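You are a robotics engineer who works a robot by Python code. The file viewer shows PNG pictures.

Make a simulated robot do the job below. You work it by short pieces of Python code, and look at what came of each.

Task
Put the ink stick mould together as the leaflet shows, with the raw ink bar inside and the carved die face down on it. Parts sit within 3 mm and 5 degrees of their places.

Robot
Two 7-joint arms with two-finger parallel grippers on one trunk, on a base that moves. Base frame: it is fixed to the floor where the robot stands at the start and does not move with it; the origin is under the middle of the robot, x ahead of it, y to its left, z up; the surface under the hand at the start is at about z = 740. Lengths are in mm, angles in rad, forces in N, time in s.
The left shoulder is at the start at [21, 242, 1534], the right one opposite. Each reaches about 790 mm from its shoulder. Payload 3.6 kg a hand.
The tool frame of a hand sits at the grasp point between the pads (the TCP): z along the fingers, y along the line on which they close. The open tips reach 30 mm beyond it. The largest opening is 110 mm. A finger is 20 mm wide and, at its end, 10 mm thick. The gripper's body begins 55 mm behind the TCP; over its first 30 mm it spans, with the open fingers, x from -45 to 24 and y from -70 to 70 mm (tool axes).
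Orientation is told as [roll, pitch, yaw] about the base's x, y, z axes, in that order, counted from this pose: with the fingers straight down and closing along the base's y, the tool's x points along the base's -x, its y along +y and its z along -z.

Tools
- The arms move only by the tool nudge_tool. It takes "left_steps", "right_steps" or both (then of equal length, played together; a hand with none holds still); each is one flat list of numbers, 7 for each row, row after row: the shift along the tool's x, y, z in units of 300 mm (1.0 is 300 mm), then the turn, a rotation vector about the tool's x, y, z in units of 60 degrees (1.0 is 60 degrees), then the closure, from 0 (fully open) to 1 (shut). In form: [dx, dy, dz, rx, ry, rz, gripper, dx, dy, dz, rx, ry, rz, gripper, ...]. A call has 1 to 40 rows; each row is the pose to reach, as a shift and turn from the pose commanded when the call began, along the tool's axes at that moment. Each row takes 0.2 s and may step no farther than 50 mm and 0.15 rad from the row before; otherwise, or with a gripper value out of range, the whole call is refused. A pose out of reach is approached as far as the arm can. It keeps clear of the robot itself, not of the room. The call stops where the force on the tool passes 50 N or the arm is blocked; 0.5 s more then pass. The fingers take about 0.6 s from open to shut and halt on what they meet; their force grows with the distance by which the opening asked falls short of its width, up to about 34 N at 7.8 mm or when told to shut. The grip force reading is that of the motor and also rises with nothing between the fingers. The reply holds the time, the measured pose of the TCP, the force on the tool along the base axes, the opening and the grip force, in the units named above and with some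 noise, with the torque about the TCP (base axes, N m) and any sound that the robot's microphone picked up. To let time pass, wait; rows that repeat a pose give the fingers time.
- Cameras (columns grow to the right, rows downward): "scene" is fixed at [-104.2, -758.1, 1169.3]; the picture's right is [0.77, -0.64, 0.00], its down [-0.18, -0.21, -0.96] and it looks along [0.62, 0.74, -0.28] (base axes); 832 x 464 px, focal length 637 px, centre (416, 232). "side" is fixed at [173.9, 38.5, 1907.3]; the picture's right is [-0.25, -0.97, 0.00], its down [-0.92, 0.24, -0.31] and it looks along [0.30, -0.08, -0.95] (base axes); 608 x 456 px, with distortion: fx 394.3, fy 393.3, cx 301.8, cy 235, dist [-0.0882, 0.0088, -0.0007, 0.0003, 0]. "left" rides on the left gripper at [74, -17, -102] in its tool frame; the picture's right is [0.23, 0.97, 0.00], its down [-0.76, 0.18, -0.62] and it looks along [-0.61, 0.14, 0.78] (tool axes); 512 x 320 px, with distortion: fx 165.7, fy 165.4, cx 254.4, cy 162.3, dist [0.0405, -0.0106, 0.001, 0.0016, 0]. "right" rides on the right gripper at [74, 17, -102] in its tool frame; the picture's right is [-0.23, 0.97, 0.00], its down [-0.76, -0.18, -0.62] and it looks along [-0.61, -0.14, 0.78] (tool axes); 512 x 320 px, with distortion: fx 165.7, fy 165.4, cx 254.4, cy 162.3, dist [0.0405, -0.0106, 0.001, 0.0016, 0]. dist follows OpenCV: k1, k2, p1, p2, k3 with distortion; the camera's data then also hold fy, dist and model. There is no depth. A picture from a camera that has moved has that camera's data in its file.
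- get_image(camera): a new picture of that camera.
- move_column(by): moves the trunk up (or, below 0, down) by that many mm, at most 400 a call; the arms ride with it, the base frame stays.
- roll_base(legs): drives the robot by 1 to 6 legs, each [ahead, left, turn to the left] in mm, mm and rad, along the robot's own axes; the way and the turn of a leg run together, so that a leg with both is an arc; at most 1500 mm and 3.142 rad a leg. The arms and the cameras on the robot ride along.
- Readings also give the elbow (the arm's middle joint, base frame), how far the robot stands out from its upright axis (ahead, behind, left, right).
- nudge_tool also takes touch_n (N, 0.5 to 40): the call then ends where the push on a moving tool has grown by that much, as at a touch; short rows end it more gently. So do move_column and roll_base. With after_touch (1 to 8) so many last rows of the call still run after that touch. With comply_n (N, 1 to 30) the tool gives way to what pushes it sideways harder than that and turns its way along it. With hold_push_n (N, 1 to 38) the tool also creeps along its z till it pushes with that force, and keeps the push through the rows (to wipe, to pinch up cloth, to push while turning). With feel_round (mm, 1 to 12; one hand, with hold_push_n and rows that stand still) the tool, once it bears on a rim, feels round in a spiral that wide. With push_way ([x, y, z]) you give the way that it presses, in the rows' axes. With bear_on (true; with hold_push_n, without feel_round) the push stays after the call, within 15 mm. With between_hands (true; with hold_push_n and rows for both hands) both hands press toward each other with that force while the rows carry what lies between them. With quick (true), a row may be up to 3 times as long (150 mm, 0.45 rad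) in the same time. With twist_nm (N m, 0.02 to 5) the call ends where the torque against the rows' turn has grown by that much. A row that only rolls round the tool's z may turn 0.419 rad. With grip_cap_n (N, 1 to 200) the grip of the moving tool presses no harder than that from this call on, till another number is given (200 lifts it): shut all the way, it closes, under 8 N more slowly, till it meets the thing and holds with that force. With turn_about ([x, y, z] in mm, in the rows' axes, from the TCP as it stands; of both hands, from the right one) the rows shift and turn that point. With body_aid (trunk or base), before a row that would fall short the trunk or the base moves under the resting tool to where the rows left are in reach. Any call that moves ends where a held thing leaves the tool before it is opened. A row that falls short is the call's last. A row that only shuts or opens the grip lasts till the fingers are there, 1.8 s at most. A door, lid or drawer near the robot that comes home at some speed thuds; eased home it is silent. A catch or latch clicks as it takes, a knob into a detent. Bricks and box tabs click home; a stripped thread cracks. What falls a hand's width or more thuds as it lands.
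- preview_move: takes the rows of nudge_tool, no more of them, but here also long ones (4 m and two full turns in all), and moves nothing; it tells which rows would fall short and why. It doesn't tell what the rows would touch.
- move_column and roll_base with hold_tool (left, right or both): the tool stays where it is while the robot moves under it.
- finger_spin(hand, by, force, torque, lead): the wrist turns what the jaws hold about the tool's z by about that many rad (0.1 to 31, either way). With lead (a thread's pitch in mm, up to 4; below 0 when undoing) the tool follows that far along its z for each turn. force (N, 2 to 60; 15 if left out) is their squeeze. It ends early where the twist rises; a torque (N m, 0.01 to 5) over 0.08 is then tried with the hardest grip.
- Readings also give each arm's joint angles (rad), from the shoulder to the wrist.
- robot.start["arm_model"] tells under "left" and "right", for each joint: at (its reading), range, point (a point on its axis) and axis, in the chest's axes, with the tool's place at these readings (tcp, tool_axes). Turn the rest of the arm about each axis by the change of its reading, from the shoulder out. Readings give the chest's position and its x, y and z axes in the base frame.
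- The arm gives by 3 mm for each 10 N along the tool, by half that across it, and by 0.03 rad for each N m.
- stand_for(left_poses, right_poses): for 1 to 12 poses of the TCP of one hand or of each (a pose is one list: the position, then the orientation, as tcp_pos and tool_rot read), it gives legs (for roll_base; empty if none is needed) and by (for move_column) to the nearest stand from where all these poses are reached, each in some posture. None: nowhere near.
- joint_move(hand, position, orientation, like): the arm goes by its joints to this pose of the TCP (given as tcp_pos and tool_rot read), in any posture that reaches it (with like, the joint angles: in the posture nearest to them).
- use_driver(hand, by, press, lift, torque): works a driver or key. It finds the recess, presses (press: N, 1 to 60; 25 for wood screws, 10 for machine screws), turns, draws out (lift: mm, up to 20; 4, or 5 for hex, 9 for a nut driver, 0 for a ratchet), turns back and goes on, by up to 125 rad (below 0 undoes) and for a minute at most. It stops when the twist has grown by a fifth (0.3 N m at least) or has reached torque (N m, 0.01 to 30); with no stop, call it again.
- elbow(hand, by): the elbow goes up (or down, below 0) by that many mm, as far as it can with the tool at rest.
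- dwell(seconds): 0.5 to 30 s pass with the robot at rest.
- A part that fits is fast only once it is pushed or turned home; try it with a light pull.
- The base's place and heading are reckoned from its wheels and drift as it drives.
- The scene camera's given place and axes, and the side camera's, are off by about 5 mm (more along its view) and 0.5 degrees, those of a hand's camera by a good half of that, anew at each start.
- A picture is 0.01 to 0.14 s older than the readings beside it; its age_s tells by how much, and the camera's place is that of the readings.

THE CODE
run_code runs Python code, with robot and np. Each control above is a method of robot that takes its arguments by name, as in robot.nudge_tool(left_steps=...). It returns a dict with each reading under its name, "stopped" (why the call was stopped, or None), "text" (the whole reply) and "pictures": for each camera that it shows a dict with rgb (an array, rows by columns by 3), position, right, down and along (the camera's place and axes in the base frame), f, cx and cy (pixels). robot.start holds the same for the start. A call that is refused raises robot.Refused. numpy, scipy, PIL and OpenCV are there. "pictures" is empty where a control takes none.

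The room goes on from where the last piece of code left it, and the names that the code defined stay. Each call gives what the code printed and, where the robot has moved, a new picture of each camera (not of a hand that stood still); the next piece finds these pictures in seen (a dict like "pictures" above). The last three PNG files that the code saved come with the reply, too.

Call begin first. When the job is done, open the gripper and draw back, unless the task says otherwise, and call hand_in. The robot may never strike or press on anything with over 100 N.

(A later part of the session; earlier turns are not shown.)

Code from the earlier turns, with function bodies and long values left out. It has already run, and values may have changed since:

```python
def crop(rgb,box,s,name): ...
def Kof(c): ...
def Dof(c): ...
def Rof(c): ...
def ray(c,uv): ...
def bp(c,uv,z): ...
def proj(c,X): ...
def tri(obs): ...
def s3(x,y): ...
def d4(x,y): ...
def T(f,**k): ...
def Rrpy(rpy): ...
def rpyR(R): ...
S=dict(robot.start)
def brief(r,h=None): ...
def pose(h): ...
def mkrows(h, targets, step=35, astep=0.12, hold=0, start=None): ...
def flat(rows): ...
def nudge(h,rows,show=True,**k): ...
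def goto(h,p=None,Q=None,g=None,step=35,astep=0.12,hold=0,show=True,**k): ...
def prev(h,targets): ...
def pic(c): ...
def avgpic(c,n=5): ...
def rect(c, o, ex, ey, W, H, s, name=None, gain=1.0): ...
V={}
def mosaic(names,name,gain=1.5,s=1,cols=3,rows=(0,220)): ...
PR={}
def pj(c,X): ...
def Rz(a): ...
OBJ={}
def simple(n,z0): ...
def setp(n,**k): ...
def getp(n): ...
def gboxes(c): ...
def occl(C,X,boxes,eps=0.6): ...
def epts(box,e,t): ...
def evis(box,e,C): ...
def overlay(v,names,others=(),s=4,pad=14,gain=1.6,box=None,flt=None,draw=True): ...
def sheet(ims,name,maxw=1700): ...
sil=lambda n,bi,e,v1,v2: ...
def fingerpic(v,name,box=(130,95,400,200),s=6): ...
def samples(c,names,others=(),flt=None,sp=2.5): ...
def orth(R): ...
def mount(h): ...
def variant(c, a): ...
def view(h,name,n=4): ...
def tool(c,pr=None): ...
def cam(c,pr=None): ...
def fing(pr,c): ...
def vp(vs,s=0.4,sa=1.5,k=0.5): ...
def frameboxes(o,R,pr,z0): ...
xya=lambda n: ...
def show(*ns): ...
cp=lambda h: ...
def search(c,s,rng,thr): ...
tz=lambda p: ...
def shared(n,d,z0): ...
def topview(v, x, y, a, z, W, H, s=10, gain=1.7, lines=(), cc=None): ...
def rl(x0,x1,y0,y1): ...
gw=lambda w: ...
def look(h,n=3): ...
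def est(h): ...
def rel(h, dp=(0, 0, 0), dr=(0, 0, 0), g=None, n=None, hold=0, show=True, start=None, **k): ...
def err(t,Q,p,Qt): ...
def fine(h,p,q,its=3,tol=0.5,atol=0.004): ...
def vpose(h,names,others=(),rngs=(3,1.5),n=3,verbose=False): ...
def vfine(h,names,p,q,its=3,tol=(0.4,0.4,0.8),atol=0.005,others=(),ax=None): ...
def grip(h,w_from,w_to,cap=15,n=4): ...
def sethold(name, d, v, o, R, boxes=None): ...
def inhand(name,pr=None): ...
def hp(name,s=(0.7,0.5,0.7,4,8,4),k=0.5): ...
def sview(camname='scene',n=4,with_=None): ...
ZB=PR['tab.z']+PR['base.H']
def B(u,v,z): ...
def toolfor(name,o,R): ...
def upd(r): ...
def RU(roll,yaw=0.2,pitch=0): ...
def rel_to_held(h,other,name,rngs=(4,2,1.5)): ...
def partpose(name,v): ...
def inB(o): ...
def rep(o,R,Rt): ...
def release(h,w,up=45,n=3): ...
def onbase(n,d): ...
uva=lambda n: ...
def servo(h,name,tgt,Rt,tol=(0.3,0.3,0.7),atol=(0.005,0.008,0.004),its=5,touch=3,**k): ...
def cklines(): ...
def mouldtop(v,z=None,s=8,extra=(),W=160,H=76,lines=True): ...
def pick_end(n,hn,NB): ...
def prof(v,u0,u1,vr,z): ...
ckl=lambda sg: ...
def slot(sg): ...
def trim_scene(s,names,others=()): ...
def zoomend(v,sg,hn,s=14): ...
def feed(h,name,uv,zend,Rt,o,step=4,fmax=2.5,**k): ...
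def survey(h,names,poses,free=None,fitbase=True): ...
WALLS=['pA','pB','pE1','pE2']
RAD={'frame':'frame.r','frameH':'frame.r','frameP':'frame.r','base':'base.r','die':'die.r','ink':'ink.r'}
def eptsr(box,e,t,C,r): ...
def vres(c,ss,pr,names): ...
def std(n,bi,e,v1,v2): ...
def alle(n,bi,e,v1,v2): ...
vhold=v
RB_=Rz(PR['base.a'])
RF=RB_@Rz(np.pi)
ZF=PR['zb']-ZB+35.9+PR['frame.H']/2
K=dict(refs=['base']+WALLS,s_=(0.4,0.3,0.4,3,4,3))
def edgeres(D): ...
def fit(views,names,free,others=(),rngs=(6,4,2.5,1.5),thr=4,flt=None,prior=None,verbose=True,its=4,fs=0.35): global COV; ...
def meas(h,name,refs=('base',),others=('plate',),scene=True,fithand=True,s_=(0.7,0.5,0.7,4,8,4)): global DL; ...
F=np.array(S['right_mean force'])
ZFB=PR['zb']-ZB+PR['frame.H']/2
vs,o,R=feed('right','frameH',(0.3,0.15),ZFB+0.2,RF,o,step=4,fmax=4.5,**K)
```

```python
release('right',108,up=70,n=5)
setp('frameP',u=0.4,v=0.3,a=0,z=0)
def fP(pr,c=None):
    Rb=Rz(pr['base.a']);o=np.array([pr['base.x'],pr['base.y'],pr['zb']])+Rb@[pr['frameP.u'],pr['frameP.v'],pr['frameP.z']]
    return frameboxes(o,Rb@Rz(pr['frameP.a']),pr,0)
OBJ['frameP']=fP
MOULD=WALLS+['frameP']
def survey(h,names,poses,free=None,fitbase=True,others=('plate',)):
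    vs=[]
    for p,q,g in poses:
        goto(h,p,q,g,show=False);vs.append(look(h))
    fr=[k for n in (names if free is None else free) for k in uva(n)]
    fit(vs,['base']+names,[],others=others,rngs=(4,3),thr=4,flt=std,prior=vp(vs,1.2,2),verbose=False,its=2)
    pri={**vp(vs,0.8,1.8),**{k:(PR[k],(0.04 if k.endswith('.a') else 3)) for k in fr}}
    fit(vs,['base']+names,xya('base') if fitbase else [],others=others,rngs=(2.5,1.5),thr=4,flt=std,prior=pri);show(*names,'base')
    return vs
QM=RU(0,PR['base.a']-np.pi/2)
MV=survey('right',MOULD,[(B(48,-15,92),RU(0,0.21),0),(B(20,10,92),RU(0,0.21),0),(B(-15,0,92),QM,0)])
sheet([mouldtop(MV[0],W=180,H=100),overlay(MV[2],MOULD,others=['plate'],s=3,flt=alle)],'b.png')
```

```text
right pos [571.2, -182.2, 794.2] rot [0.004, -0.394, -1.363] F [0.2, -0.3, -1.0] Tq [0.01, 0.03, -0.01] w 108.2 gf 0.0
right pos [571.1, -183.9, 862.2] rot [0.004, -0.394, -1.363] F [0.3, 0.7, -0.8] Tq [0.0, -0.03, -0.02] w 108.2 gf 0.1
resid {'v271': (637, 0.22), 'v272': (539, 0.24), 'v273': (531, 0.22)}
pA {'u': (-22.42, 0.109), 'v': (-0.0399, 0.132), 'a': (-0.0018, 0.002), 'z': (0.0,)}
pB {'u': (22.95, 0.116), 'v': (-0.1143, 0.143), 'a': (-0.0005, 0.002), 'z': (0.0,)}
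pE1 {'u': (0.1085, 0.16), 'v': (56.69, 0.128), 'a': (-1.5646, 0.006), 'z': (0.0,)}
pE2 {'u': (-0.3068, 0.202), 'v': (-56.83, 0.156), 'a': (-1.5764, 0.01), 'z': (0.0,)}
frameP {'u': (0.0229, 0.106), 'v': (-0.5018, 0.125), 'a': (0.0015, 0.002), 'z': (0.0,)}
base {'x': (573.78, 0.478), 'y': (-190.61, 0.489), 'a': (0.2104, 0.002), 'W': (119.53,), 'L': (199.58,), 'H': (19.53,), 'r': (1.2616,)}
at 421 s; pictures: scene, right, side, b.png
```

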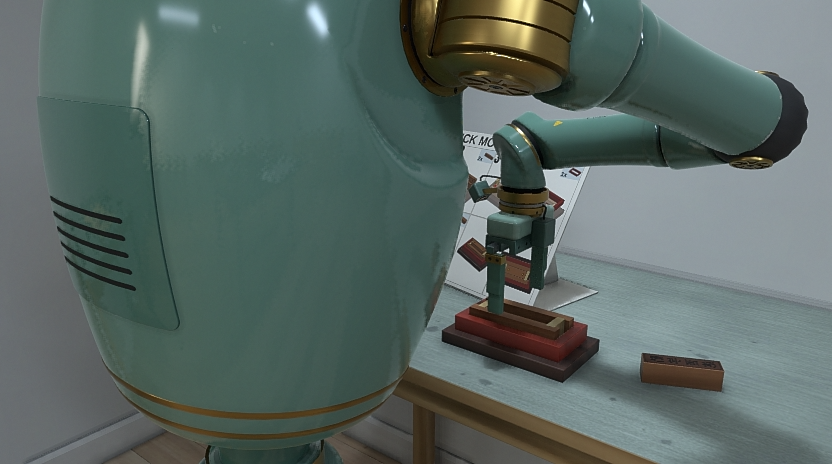

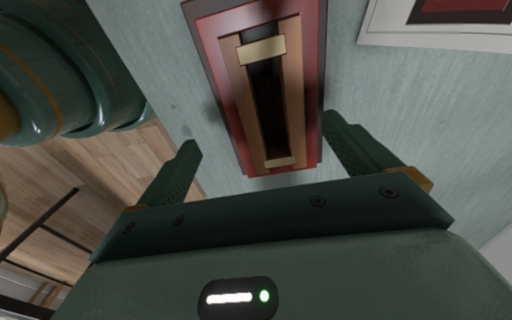

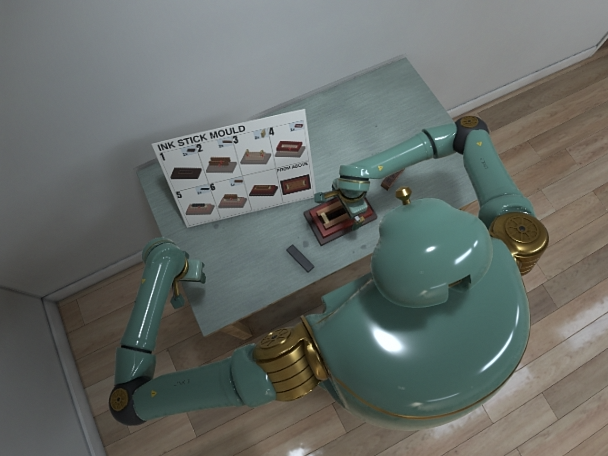

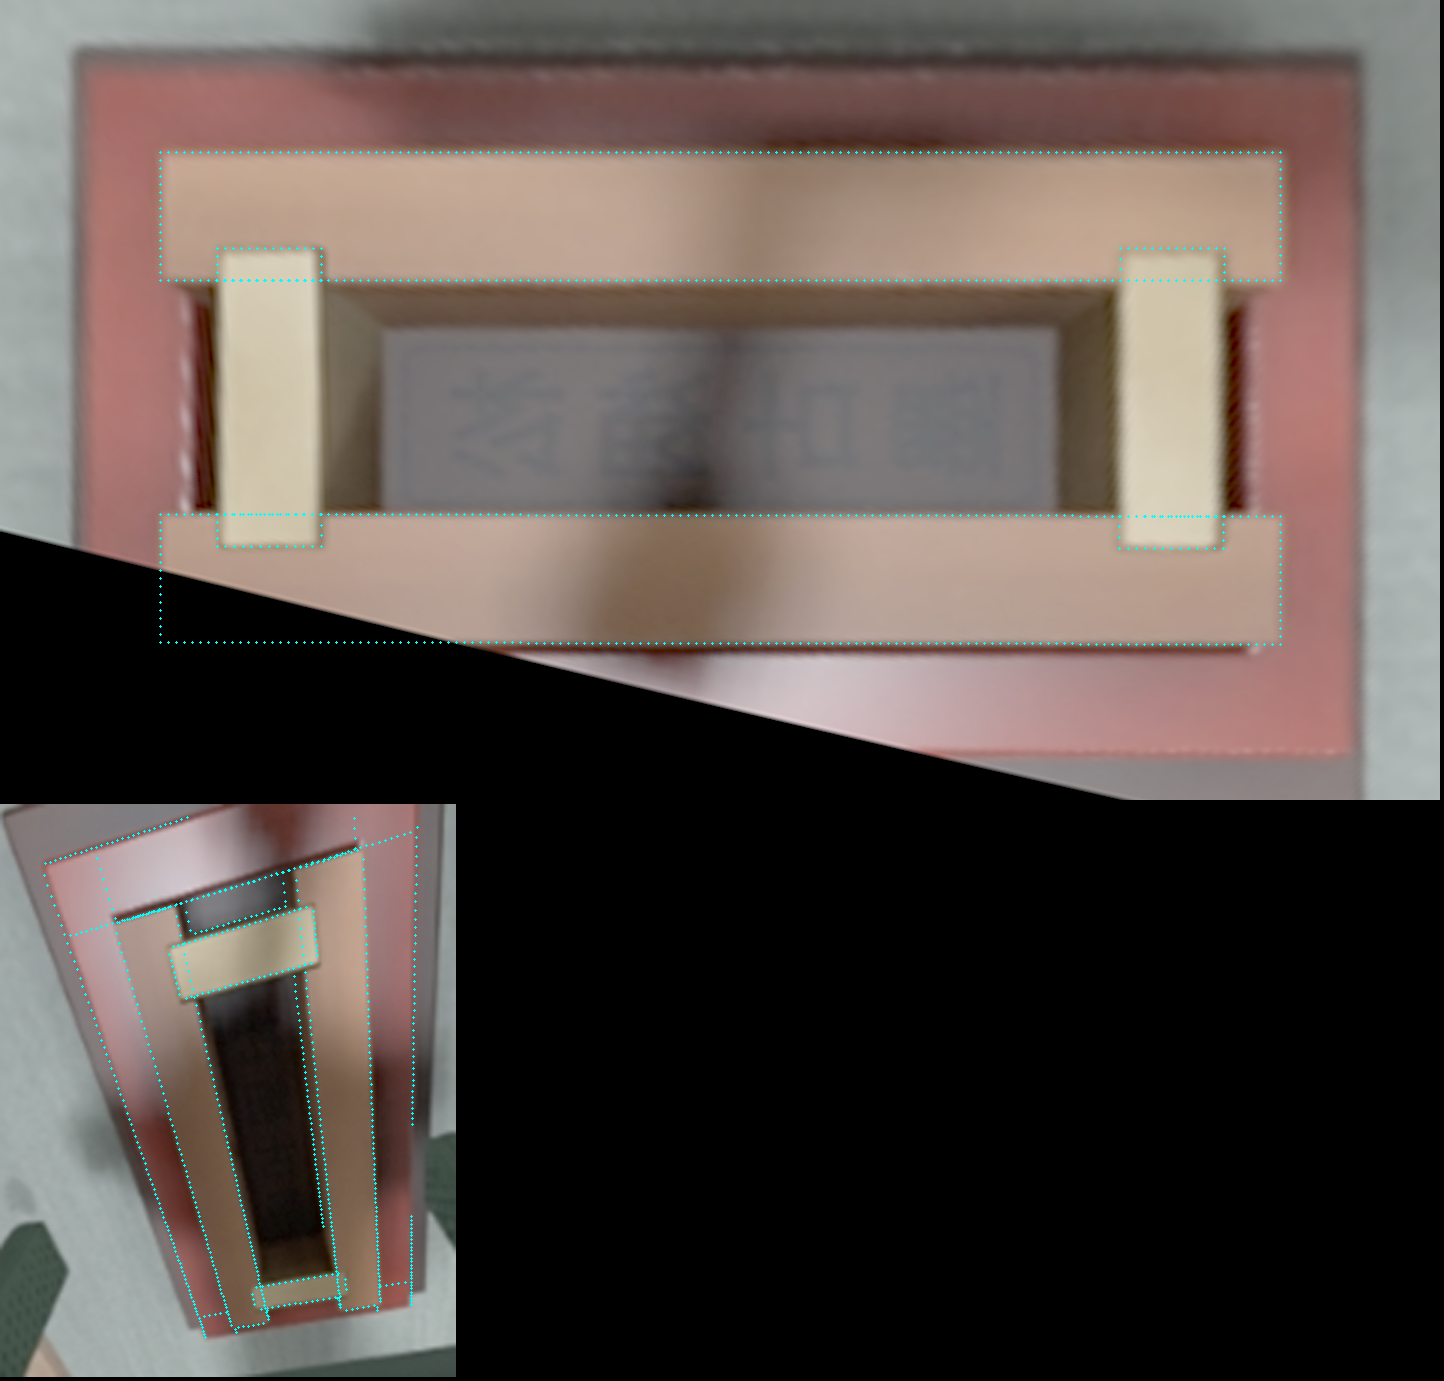

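```python
def vpose(h,names,others=('plate',),rngs=(5,3,2,1.5),n=3,verbose=False):
    v=look(h,n);fit([v],names,[],others=others,rngs=rngs,thr=4,flt=std,prior=vp([v],1.3,2.5),verbose=verbose,its=3)
    return v,*tool(V[v])
RB_=Rz(PR['base.a']);NB=['base']+MOULD
goto('right',B(0,0,80),QM,gw(1.5),hold=3)
v=vfine('right',NB,B(0.1,0,73),QM,tol=(0.8,2,2),its=3,ax=RB_,atol=0.008)
t,Q=tool(V[v]);r=rel('right',B(0.1,0,58)-t,n=4,touch_n=3)
v=vfine('right',NB,B(0.1,0,52),QM,tol=(0.8,2,2),its=2,ax=RB_,atol=0.008)
v=vfine('right',NB,B(0.1,0,45),QM,tol=(0.25,2,1.2),its=6,ax=RB_,atol=0.008)
print(S['right_mean force'],S['right_gripper_width'])
sheet([overlay(v,MOULD+['fing'],others=['plate'],s=4,flt=alle)],'b.png')
```

```text
right pos [573.6, -191.4, 839.4] rot [0.002, 0.0, -1.357] F [-0.3, 0.3, -0.6] Tq [0.01, 0.0, -0.03] w 0.1 gf 26.5
  err [-0.605 -0.087 -6.45 ] [ 1.86   2.33  -3.972]
  err [ 0.554 -0.33  -0.868] [ 1.194  2.619 -4.506]
right pos [571.9, -194.8, 817.1] rot [0.003, 0.0, -1.357] F [-0.1, 0.6, 0.5] Tq [-0.03, 0.03, -0.02] w 0.1 gf 26.2
  err [ 0.51   2.454 -6.734] [ 3.228  2.136 -3.632]
  err [ 0.192 -2.246  0.343] [-1.053 -6.143  4.378]
  err [-0.276  0.041 -0.412] [-3.271  5.676  5.046]
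  err [-0.239 -0.078 -7.412] [-3.404  5.828  5.207]
  err [-0.057  0.082  0.323] [ 3.488 -0.94  -2.944]
[0.29, 0.21, -0.2] 0.1
at 429 s; pictures: scene, right, side, b.png
```

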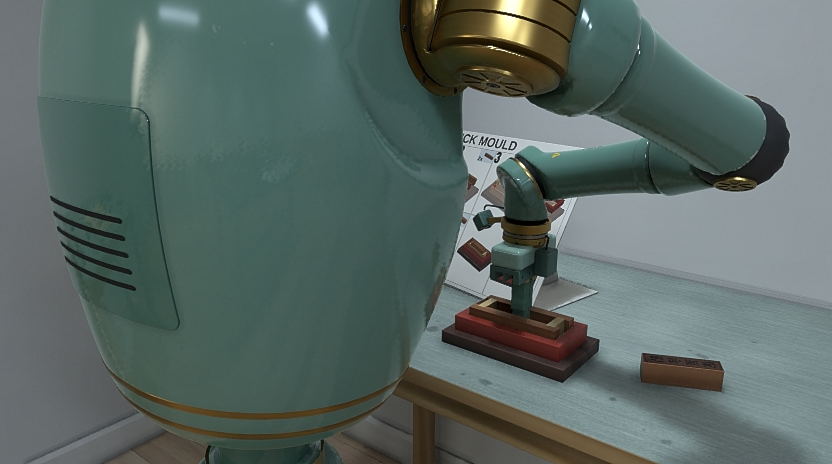

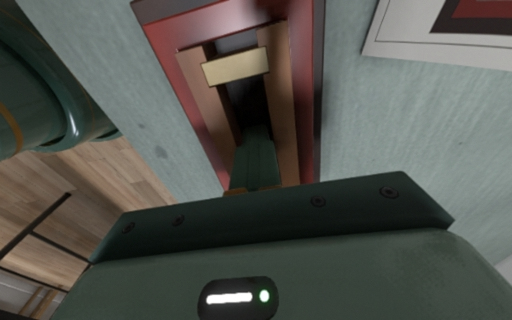

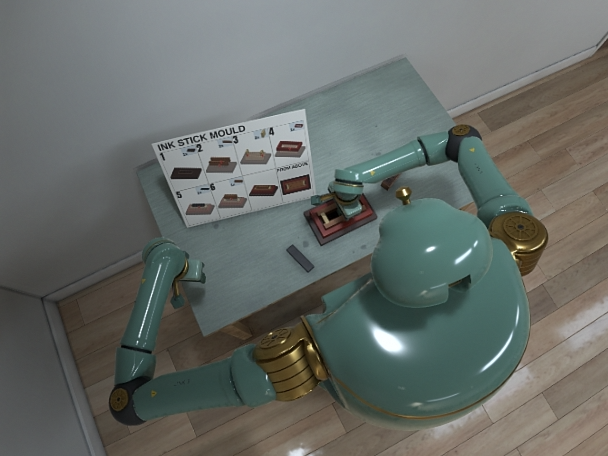

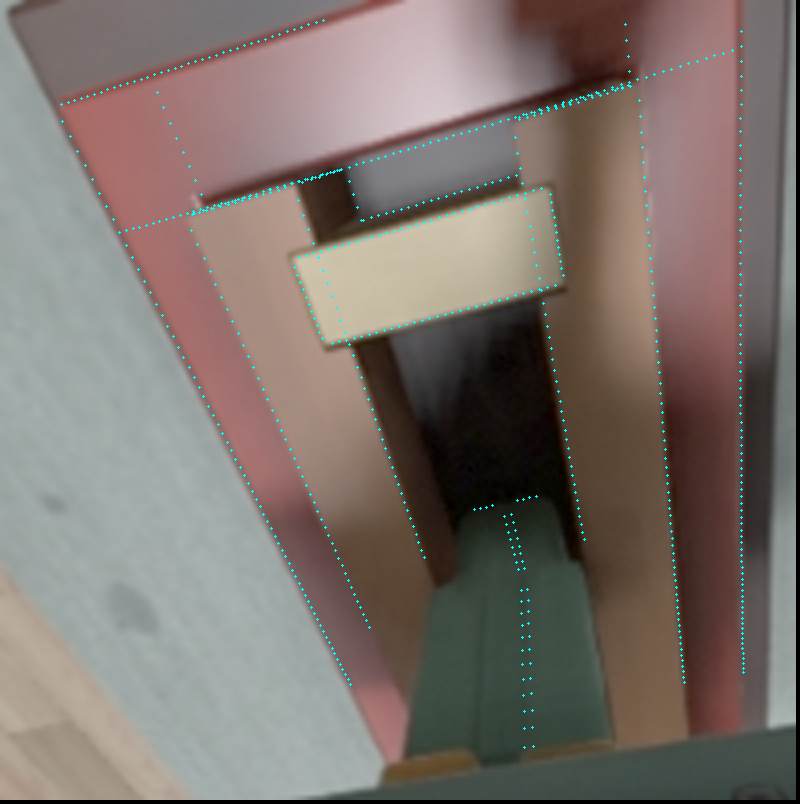

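```python
r=nudge('right',[[0,0,0,0,0,0,gw(7.5)]]*4)
r=nudge('right',[[0,0,0,0,0,0,gw(11.2)]]*5)
r=upd(robot.dwell(seconds=0.6));brief(r,'right');print(r['right_mean force'])
v=look('right')
fr=uva('pA')+uva('pB')+uva('frameP')
fit([v],NB,[],others=['plate'],rngs=(3,2,1.5),thr=4,flt=std,prior={**vp([v],1,2),**{k:(PR[k],(0.02 if k.endswith('.a') else 3)) for k in fr}});show('pA','pB','frameP')
sheet([overlay(v,MOULD,others=['plate'],s=4,flt=alle)],'b.png')
```

```text
right pos [573.8, -191.8, 805.1] rot [0.0, -0.002, -1.356] F [-0.2, 0.2, 0.0] Tq [0.02, -0.01, -0.02] w 8.3 gf 0.2
right pos [574.0, -191.7, 804.9] rot [-0.002, -0.002, -1.356] F [-0.3, 0.3, 0.8] Tq [-0.04, -0.01, 0.01] w 10.2 gf 0.1
right pos [574.0, -191.7, 804.9] rot [-0.002, -0.002, -1.356] F [-0.7, -0.5, -0.4] Tq [-0.03, 0.01, 0.01] w 10.2 gf 0.1
[-0.64, -0.25, 0.43]
resid {'v281': (492, 0.19)}
pA {'u': (-22.73, 0.259), 'v': (-0.081, 0.118), 'a': (-0.0043, 0.005), 'z': (0.0,)}
pB {'u': (24.15, 0.162), 'v': (0.0, 0.124), 'a': (0.001, 0.004), 'z': (0.0,)}
frameP {'u': (-0.1874, 0.164), 'v': (0.0483, 0.101), 'a': (0.0021, 0.003), 'z': (0.0,)}
at 432 s; pictures: scene, right, side, b.png
```

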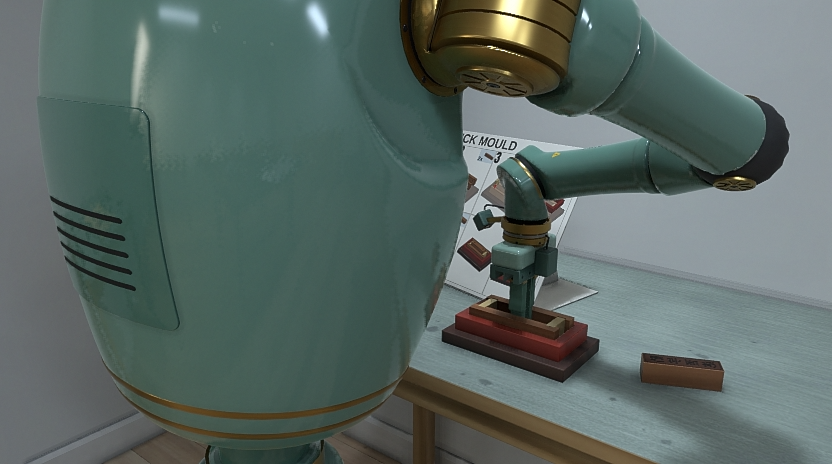

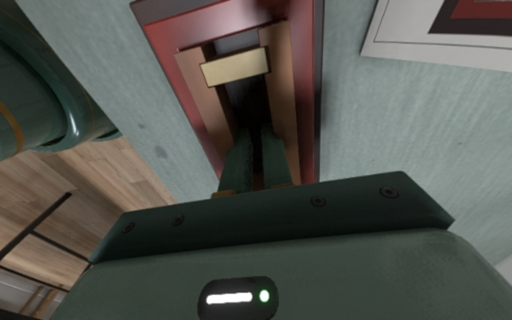

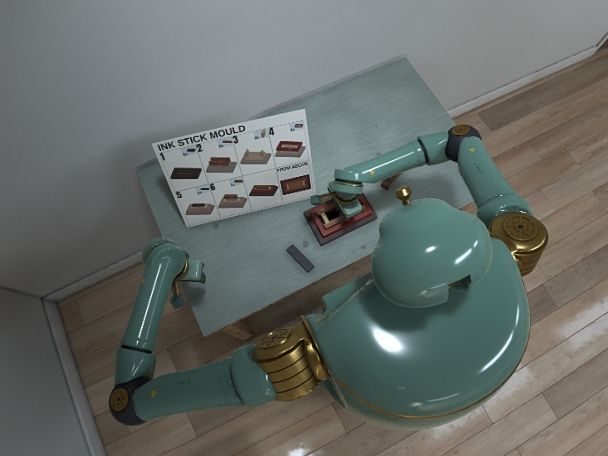

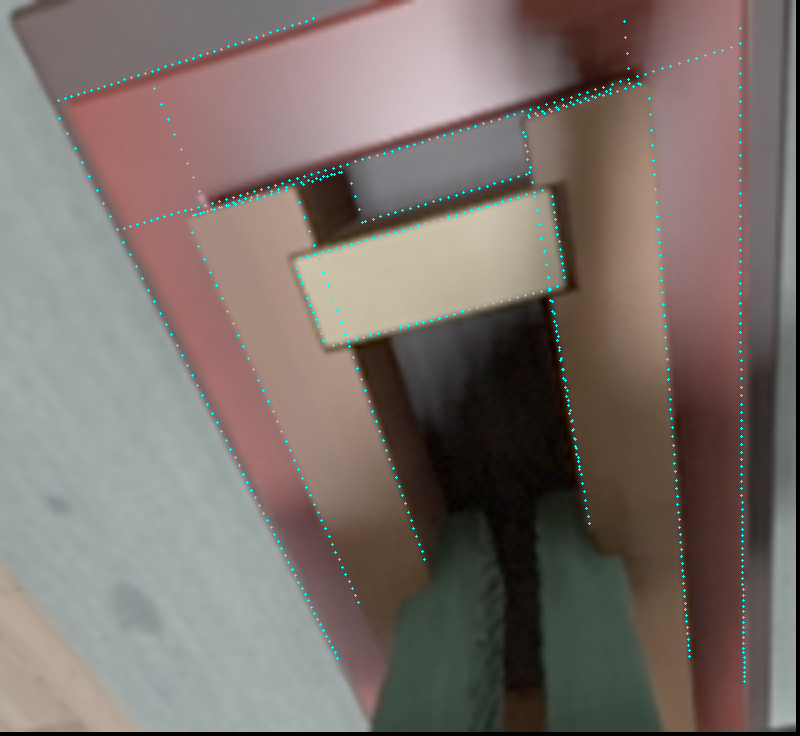

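```python
r=nudge('right',[[0,0,0,0,0,0,gw(6)]]*4)
r=nudge('right',[[0,0,0,0,0,0,gw(9.3)]]*1+[[0,0,0,0,0,0,gw(12.6)]]*4)
r=upd(robot.dwell(seconds=0.6));brief(r,'right');print(r['right_mean force'])
r=nudge('right',[[0,0,0,0,0,0,gw(4)]]*4)
r=rel('right',(0,0,48),n=6,touch_n=3)
setp('pA',u=-23.4);setp('pB',u=23.9)
MV=survey('right',MOULD,[(B(-15,0,92),QM,0),(B(20,10,92),RU(0,0.21),0),(B(48,-15,92),RU(0,0.21),0)])
sheet([mouldtop(MV[2],W=180,H=100),overlay(MV[0],MOULD,others=['plate'],s=3,flt=alle)],'b.png')
```

```text
right pos [572.9, -191.9, 804.8] rot [-0.002, -0.002, -1.356] F [0.2, 0.2, -0.4] Tq [-0.01, 0.0, 0.0] w 5.7 gf 0.0
right pos [573.4, -191.7, 804.4] rot [-0.002, -0.002, -1.358] F [-0.3, -0.2, 0.2] Tq [0.01, -0.01, 0.02] w 10.6 gf 0.1
right pos [573.4, -191.7, 804.4] rot [-0.002, -0.002, -1.358] F [0.0, 0.1, 0.6] Tq [0.01, 0.04, -0.05] w 10.6 gf 0.0
[-0.52, -0.51, 0.88]
right pos [573.7, -191.4, 803.7] rot [-0.005, -0.001, -1.358] F [-0.1, 0.7, -1.0] Tq [-0.02, -0.02, -0.02] w 3.1 gf 0.1
right pos [572.9, -192.7, 853.6] rot [-0.005, -0.001, -1.358] F [0.2, -0.4, 0.5] Tq [-0.02, -0.06, 0.0] w 3.1 gf 0.0
resid {'v282': (599, 0.26), 'v283': (554, 0.17), 'v284': (692, 0.16)}
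pA {'u': (-22.74, 0.109), 'v': (-0.2043, 0.12), 'a': (-0.0006, 0.002), 'z': (0.0,)}
pB {'u': (23.94, 0.112), 'v': (-0.0921, 0.13), 'a': (0.0001, 0.002), 'z': (0.0,)}
pE1 {'u': (0.158, 0.151), 'v': (56.87, 0.113), 'a': (-1.5669, 0.006), 'z': (0.0,)}
pE2 {'u': (0.0998, 0.192), 'v': (-56.75, 0.151), 'a': (-1.5737, 0.009), 'z': (0.0,)}
frameP {'u': (0.4216, 0.108), 'v': (-0.522, 0.111), 'a': (0.0048, 0.002), 'z': (0.0,)}
base {'x': (573.28, 0.478), 'y': (-191.71, 0.484), 'a': (0.2083, 0.002), 'W': (119.53,), 'L': (199.58,), 'H': (19.53,), 'r': (1.2616,)}
at 446 s; pictures: scene, right, side, b.png
```

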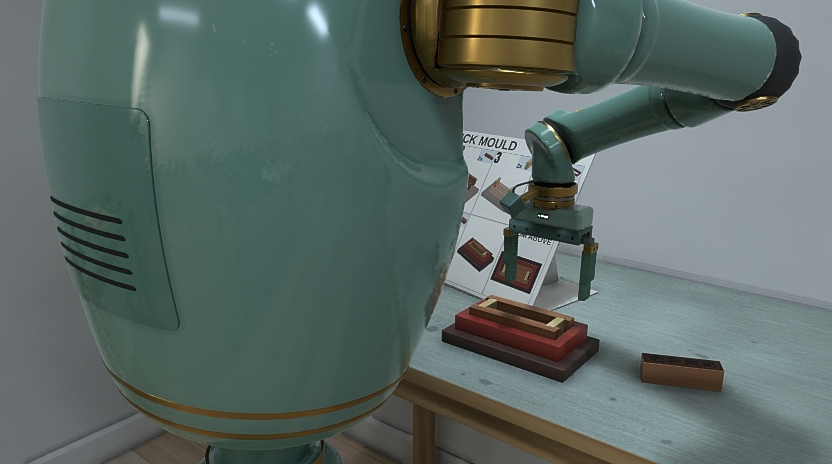

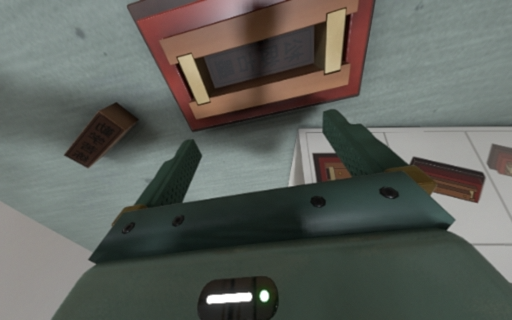

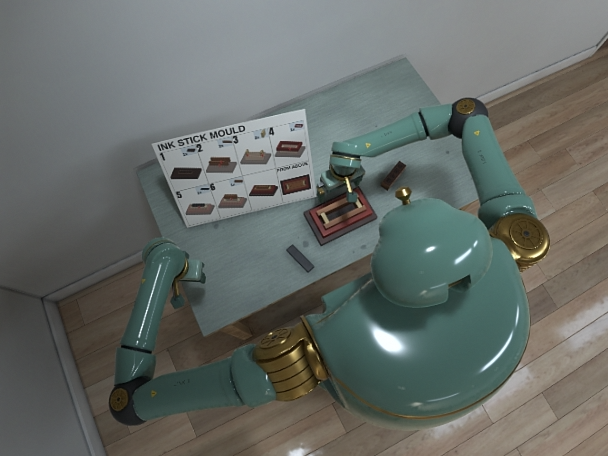

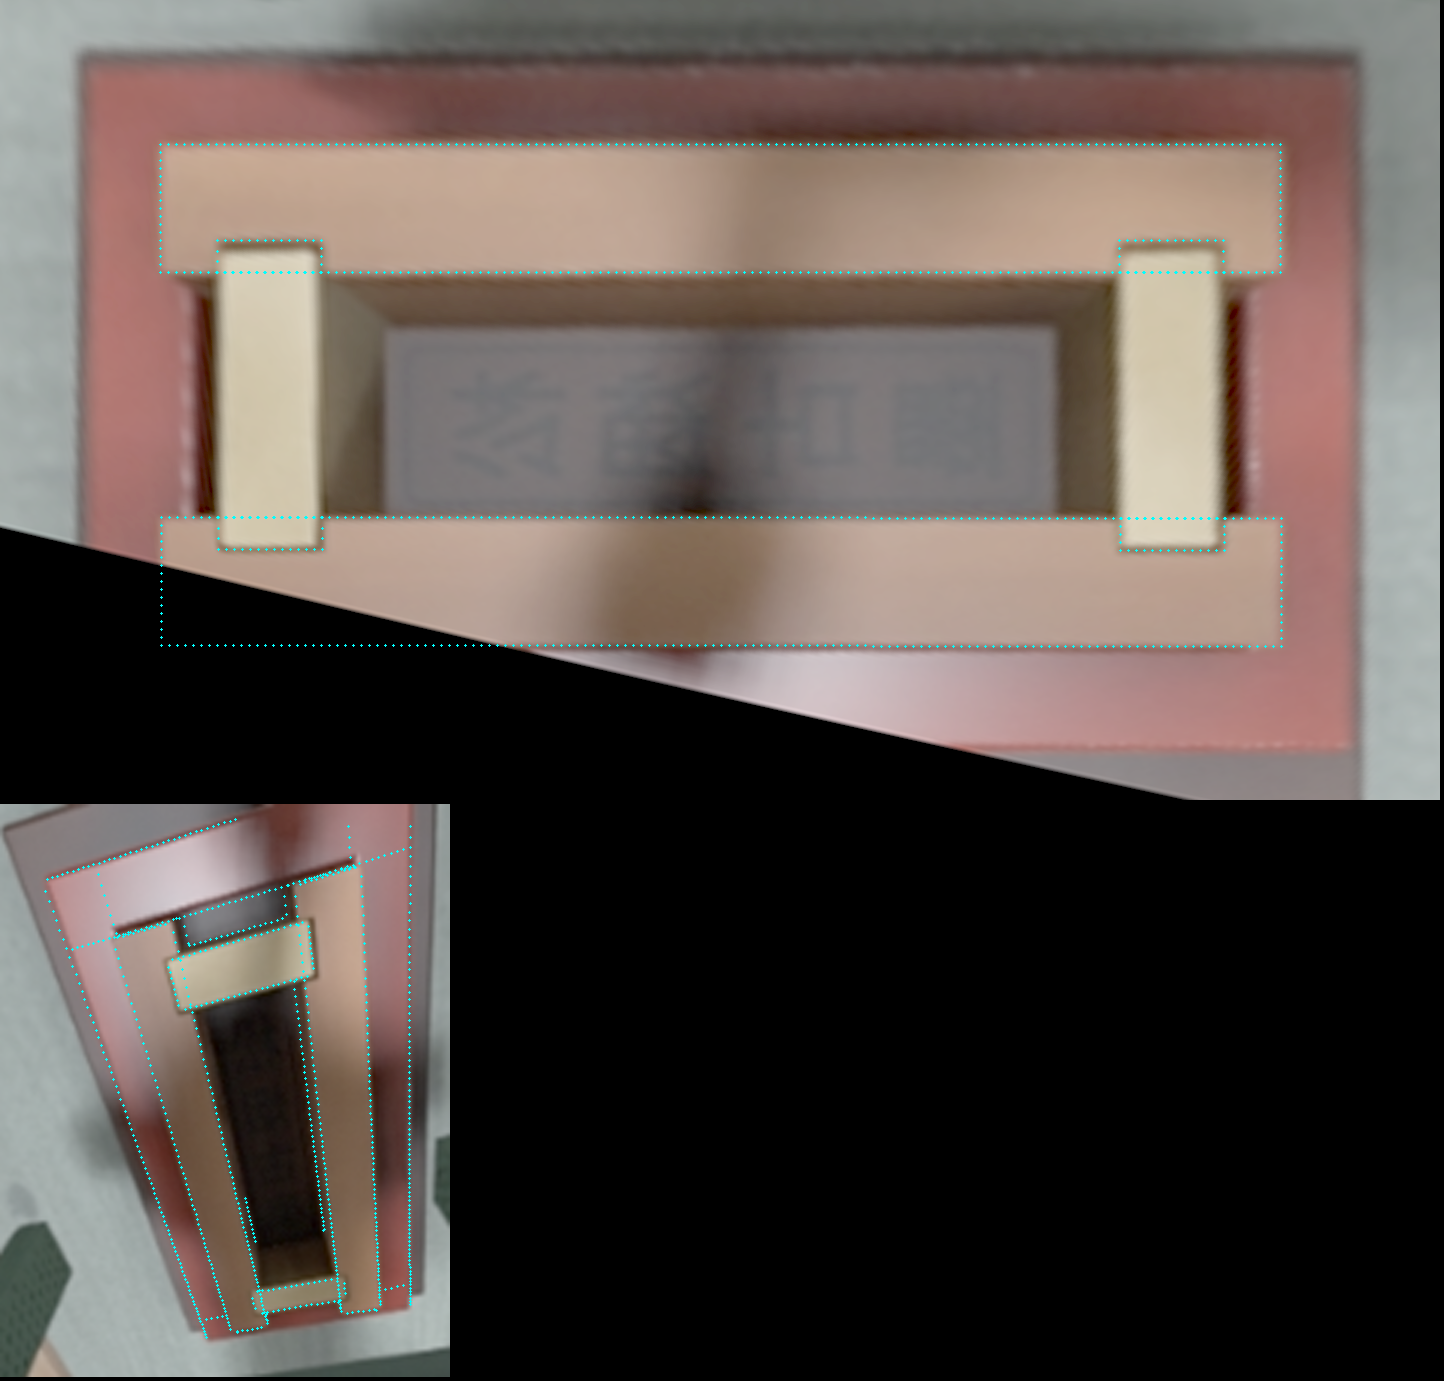

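```python
RB_=Rz(PR['base.a']);QM=RU(0,PR['base.a']-np.pi/2)
yi=PR['ink.a']+np.pi/2;pi_=np.array([PR['ink.x'],PR['ink.y'],777.3]);print(yi)
r=prev('right',[(pi_+[0,0,80],RU(0,yi)),(pi_,RU(0,yi))])
assert 'every row' in r['text']
goto('right',pi_+[15,-10,80],RU(0,-0.5),gw(44));i0=look('right')
goto('right',pi_+[0,0,60],RU(0,yi));i1=look('right')
goto('right',pi_+[0,0,25],RU(0,yi));i2=look('right')
IV=[i0,i1,i2];PR['ink.r']=1.0
fit(IV,['ink'],xya('ink'),rngs=(4,3),thr=5,flt=std,prior=vp(IV))
fit(IV,['ink'],xya('ink')+['ink.W','ink.L'],rngs=(2,1.5),thr=5,flt=std,prior={**vp(IV),'ink.H':(12,0.5),'ink.r':(1,1)});show('ink')
sheet([overlay(v,['ink'],s=4,flt=alle) for v in IV],'a.png')
```

```text
0.5012954493448836
4 rows: every row is in reach
right pos [487.8, -45.3, 855.4] rot [-0.001, -0.004, -0.5] F [0.0, 0.2, 0.0] Tq [-0.02, -0.05, 0.03] w 43.9 gf 0.2
right pos [473.0, -36.9, 839.2] rot [-0.003, -0.003, 0.501] F [-0.6, -0.3, -0.2] Tq [0.0, 0.0, 0.03] w 43.9 gf 0.1
right pos [473.9, -35.4, 801.4] rot [-0.007, -0.002, 0.498] F [0.1, -0.1, 0.7] Tq [0.0, 0.01, -0.02] w 43.9 gf 0.0
resid {'v285': (75, 0.26), 'v286': (63, 0.13), 'v287': (76, 0.17)}
resid {'v285': (69, 0.26), 'v286': (62, 0.14), 'v287': (71, 0.15)}
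ink {'x': (472.29, 0.296), 'y': (-35.26, 0.262), 'a': (-1.0579, 0.003), 'W': (25.32, 0.205), 'L': (95.64, 0.388), 'H': (12.07, 0.246), 'r': (0.6551, 0.463)}
at 452 s; pictures: scene, right, side, a.png
```

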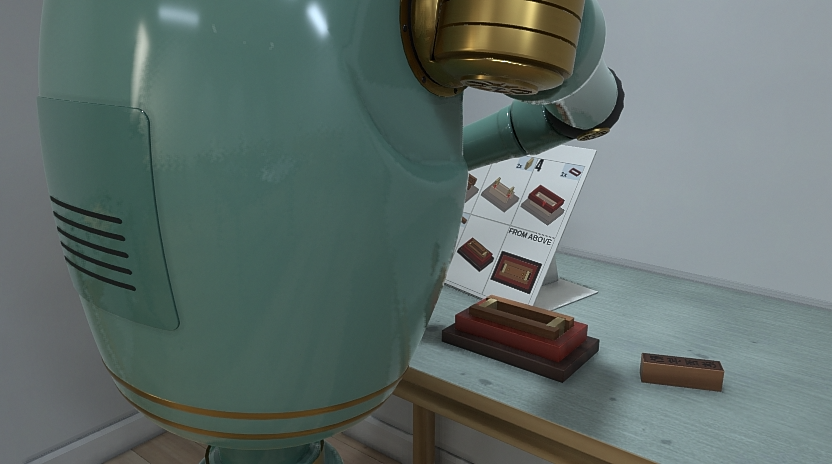

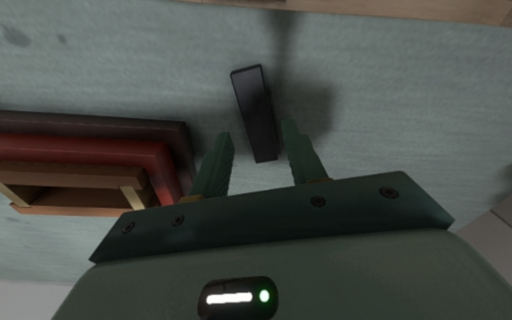

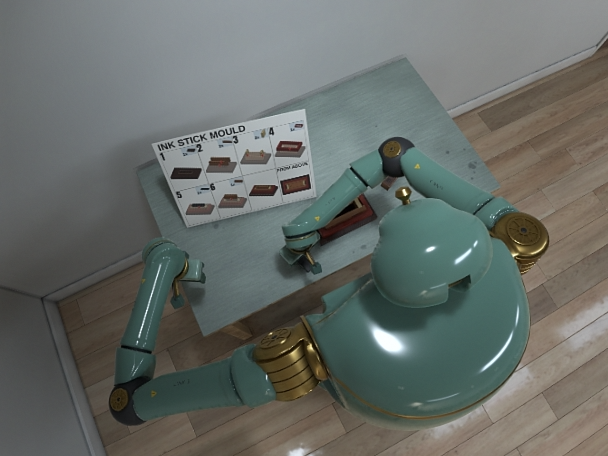

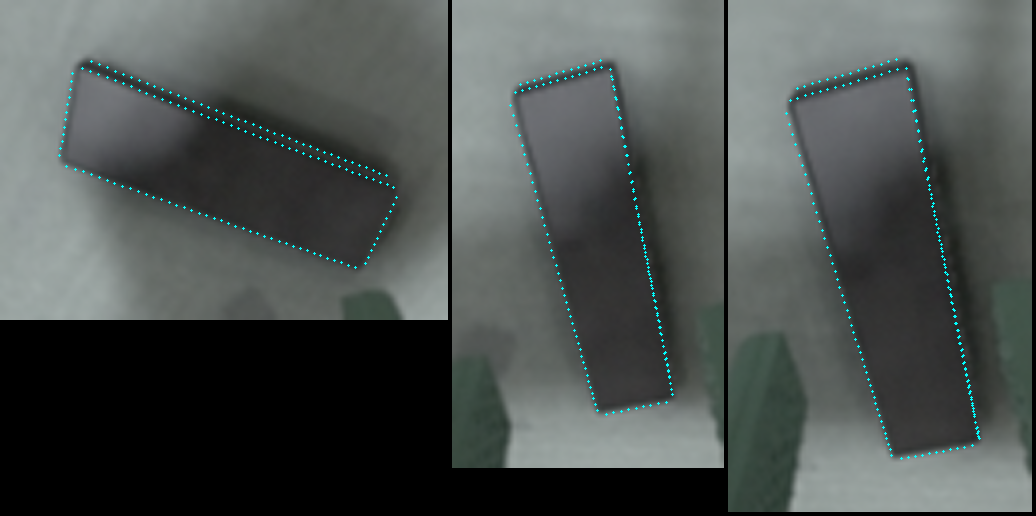

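```python
yi=PR['ink.a']+np.pi/2;pi_=np.array([PR['ink.x'],PR['ink.y'],776.6]);NB=['ink','base','frameP']
t,Q=tool(V[i2]);rel('right',pi_+[0,0,2]-t,n=4,touch_n=4)
v=vfine('right',NB,pi_,RU(0,yi),tol=(1.0,0.7,0.5),its=6,atol=0.008,ax=Rz(yi),others=WALLS)
sethold('hI','ink',v,[PR['ink.x'],PR['ink.y'],PR['tab.z']+PR['ink.H']/2],Rz(PR['ink.a']));RAD['hI']='ink.r'
r=nudge('right',[[0,0,0,0,0,0,gw(w)] for w in(38,33,29,20.5,20.5,20.5,20.5)])
r=rel('right',(0,0,8),n=3)
v=look('right');print(inhand('hI'));fit([v],['hI'],[],rngs=(3,1.5),thr=4,flt=std,prior=hp('hI'));show('hI');print(inhand('hI'))
sheet([overlay(v,['hI','fing'],s=5,flt=alle)],'a.png')
```

```text
right pos [470.4, -37.1, 779.9] rot [-0.004, -0.002, 0.499] F [-0.4, 0.3, 0.2] Tq [0.0, 0.0, 0.0] w 43.9 gf 0.1
  err [ 1.342  0.931 -4.145] [ 0.758  4.078 16.215]
  err [-0.524 -0.841  0.288] [-3.957 -2.092 -0.99 ]
  err [-0.007 -0.512 -0.222] [-3.586 -2.386 -0.746]
right pos [471.8, -35.4, 776.3] rot [-0.004, 0.004, 0.515] F [0.2, 0.9, -0.1] Tq [-0.03, 0.05, 0.04] w 26.4 gf 19.9
right pos [472.0, -35.7, 784.1] rot [-0.004, 0.002, 0.515] F [-0.6, 0.2, -1.2] Tq [0.01, 0.01, -0.02] w 26.4 gf 19.9
(array([-0.002, -0.644, 30.706]), array([[ 0.001, -1.   ,  0.   ],
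       [-1.   , -0.001,  0.004],
       [-0.004, -0.   , -1.   ]]))
resid {'v291': (51, 0.21)}
hI {'x': (0.7242, 0.174), 'y': (0.0763, 0.147), 'z': (0.4695, 0.581), 'rx': (0.441, 3.852), 'ry': (-2.8299, 6.863), 'rz': (0.5349, 2.852)}
(array([ 0.722, -0.568, 31.175]), array([[ 0.001, -1.   ,  0.003],
       [-1.   , -0.001,  0.005],
       [-0.005, -0.003, -1.   ]]))
at 460 s; pictures: scene, right, side, a.png
```

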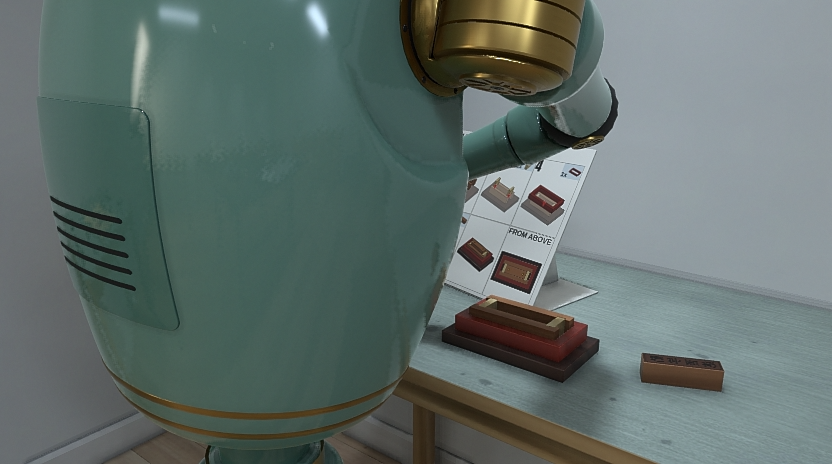

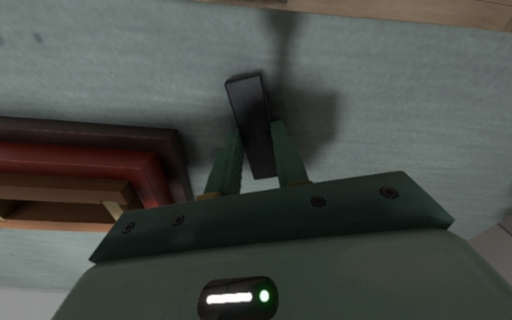

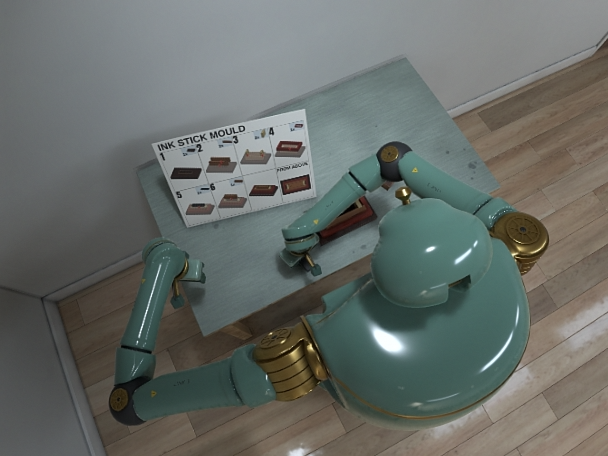

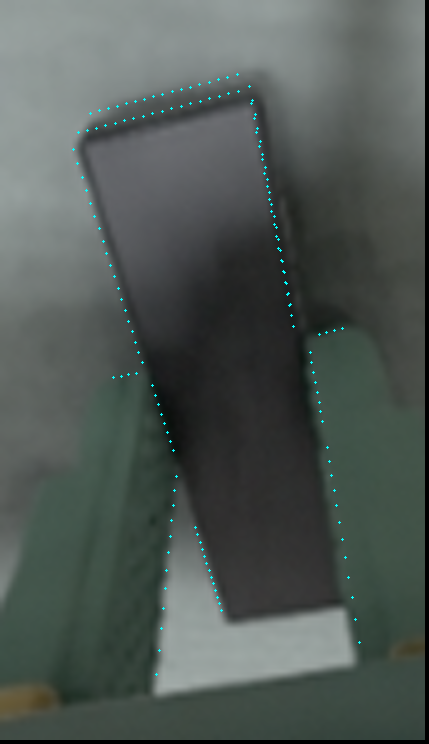

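```python
setp('ink',W=27,L=97,r=2.0,H=12)
PR['hI.y']=0.6
fit([v],['hI'],[],rngs=(1.5,1.2),thr=3,flt=std,prior={**hp('hI'),'hI.y':(0.62,0.15),'ink.L':(97,2)});show('hI','ink');print(inhand('hI'))
im0=overlay(v,['hI'],s=4,flt=alle)
uc=(PR['pA.u']+PR['pB.u'])/2-0.1;vc=(PR['pE1.v']+PR['pE2.v'])/2;print(uc,vc)
RI=RB_@Rz(np.pi);ZC=PR['zb']-ZB+35.9
tp,tQ=toolfor('hI',B(uc,vc,ZC+6+14),RI);print(tp,rpyR(tQ))
p0,_=pose('right')
r=nudge('right',mkrows('right',[(p0+[0,10,25],None,None),([490,-20,850],tQ,None)],step=12,astep=0.09));assert not r['stopped']
r=goto('right',tp+[0,0,4],tQ,step=15);assert not r['stopped']
K=dict(refs=['base']+MOULD,fithand=False)
vs,o,R=meas('right','hI',**K);rep(o,R,RI)
sheet([im0,overlay(vs[0],['hI','base']+MOULD,others=['plate'],s=4,flt=alle),overlay(vs[1],['hI','base']+MOULD,s=5,flt=alle)],'b.png',maxw=2000)
```

```text
resid {'v291': (48, 0.13)}
hI {'x': (0.3396, 0.415), 'y': (0.642, 0.067), 'z': (0.4025, 0.479), 'rx': (-0.0222, 3.863), 'ry': (-1.6045, 6.817), 'rz': (3.2712, 2.526)}
ink {'x': (472.29,), 'y': (-35.26,), 'a': (-1.0579,), 'W': (27.0,), 'L': (97.35, 0.817), 'H': (12.0,), 'r': (2.0,)}
(array([ 0.338, -0.002, 31.108]), array([[ 0.004, -1.   ,  0.002],
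       [-1.   , -0.004,  0.004],
       [-0.004, -0.002, -1.   ]]))
0.5028347139778241 0.059596446402164105
[ 573.715 -191.958  846.907] [ 0.004  0.002 -1.358]
right pos [491.2, -19.3, 849.8] rot [0.004, 0.005, -1.356] F [0.1, -0.6, -0.6] Tq [0.01, 0.0, -0.02] w 26.4 gf 20.4
right pos [571.6, -194.3, 850.2] rot [0.002, -0.002, -1.36] F [1.0, 0.0, -0.3] Tq [0.02, 0.02, 0.02] w 26.4 gf 20.4
  at [-1.433 -1.343 61.244] tilt/yaw mrad [-3.657  1.281 -1.687]
at 468 s; pictures: scene, right, side, b.png
```

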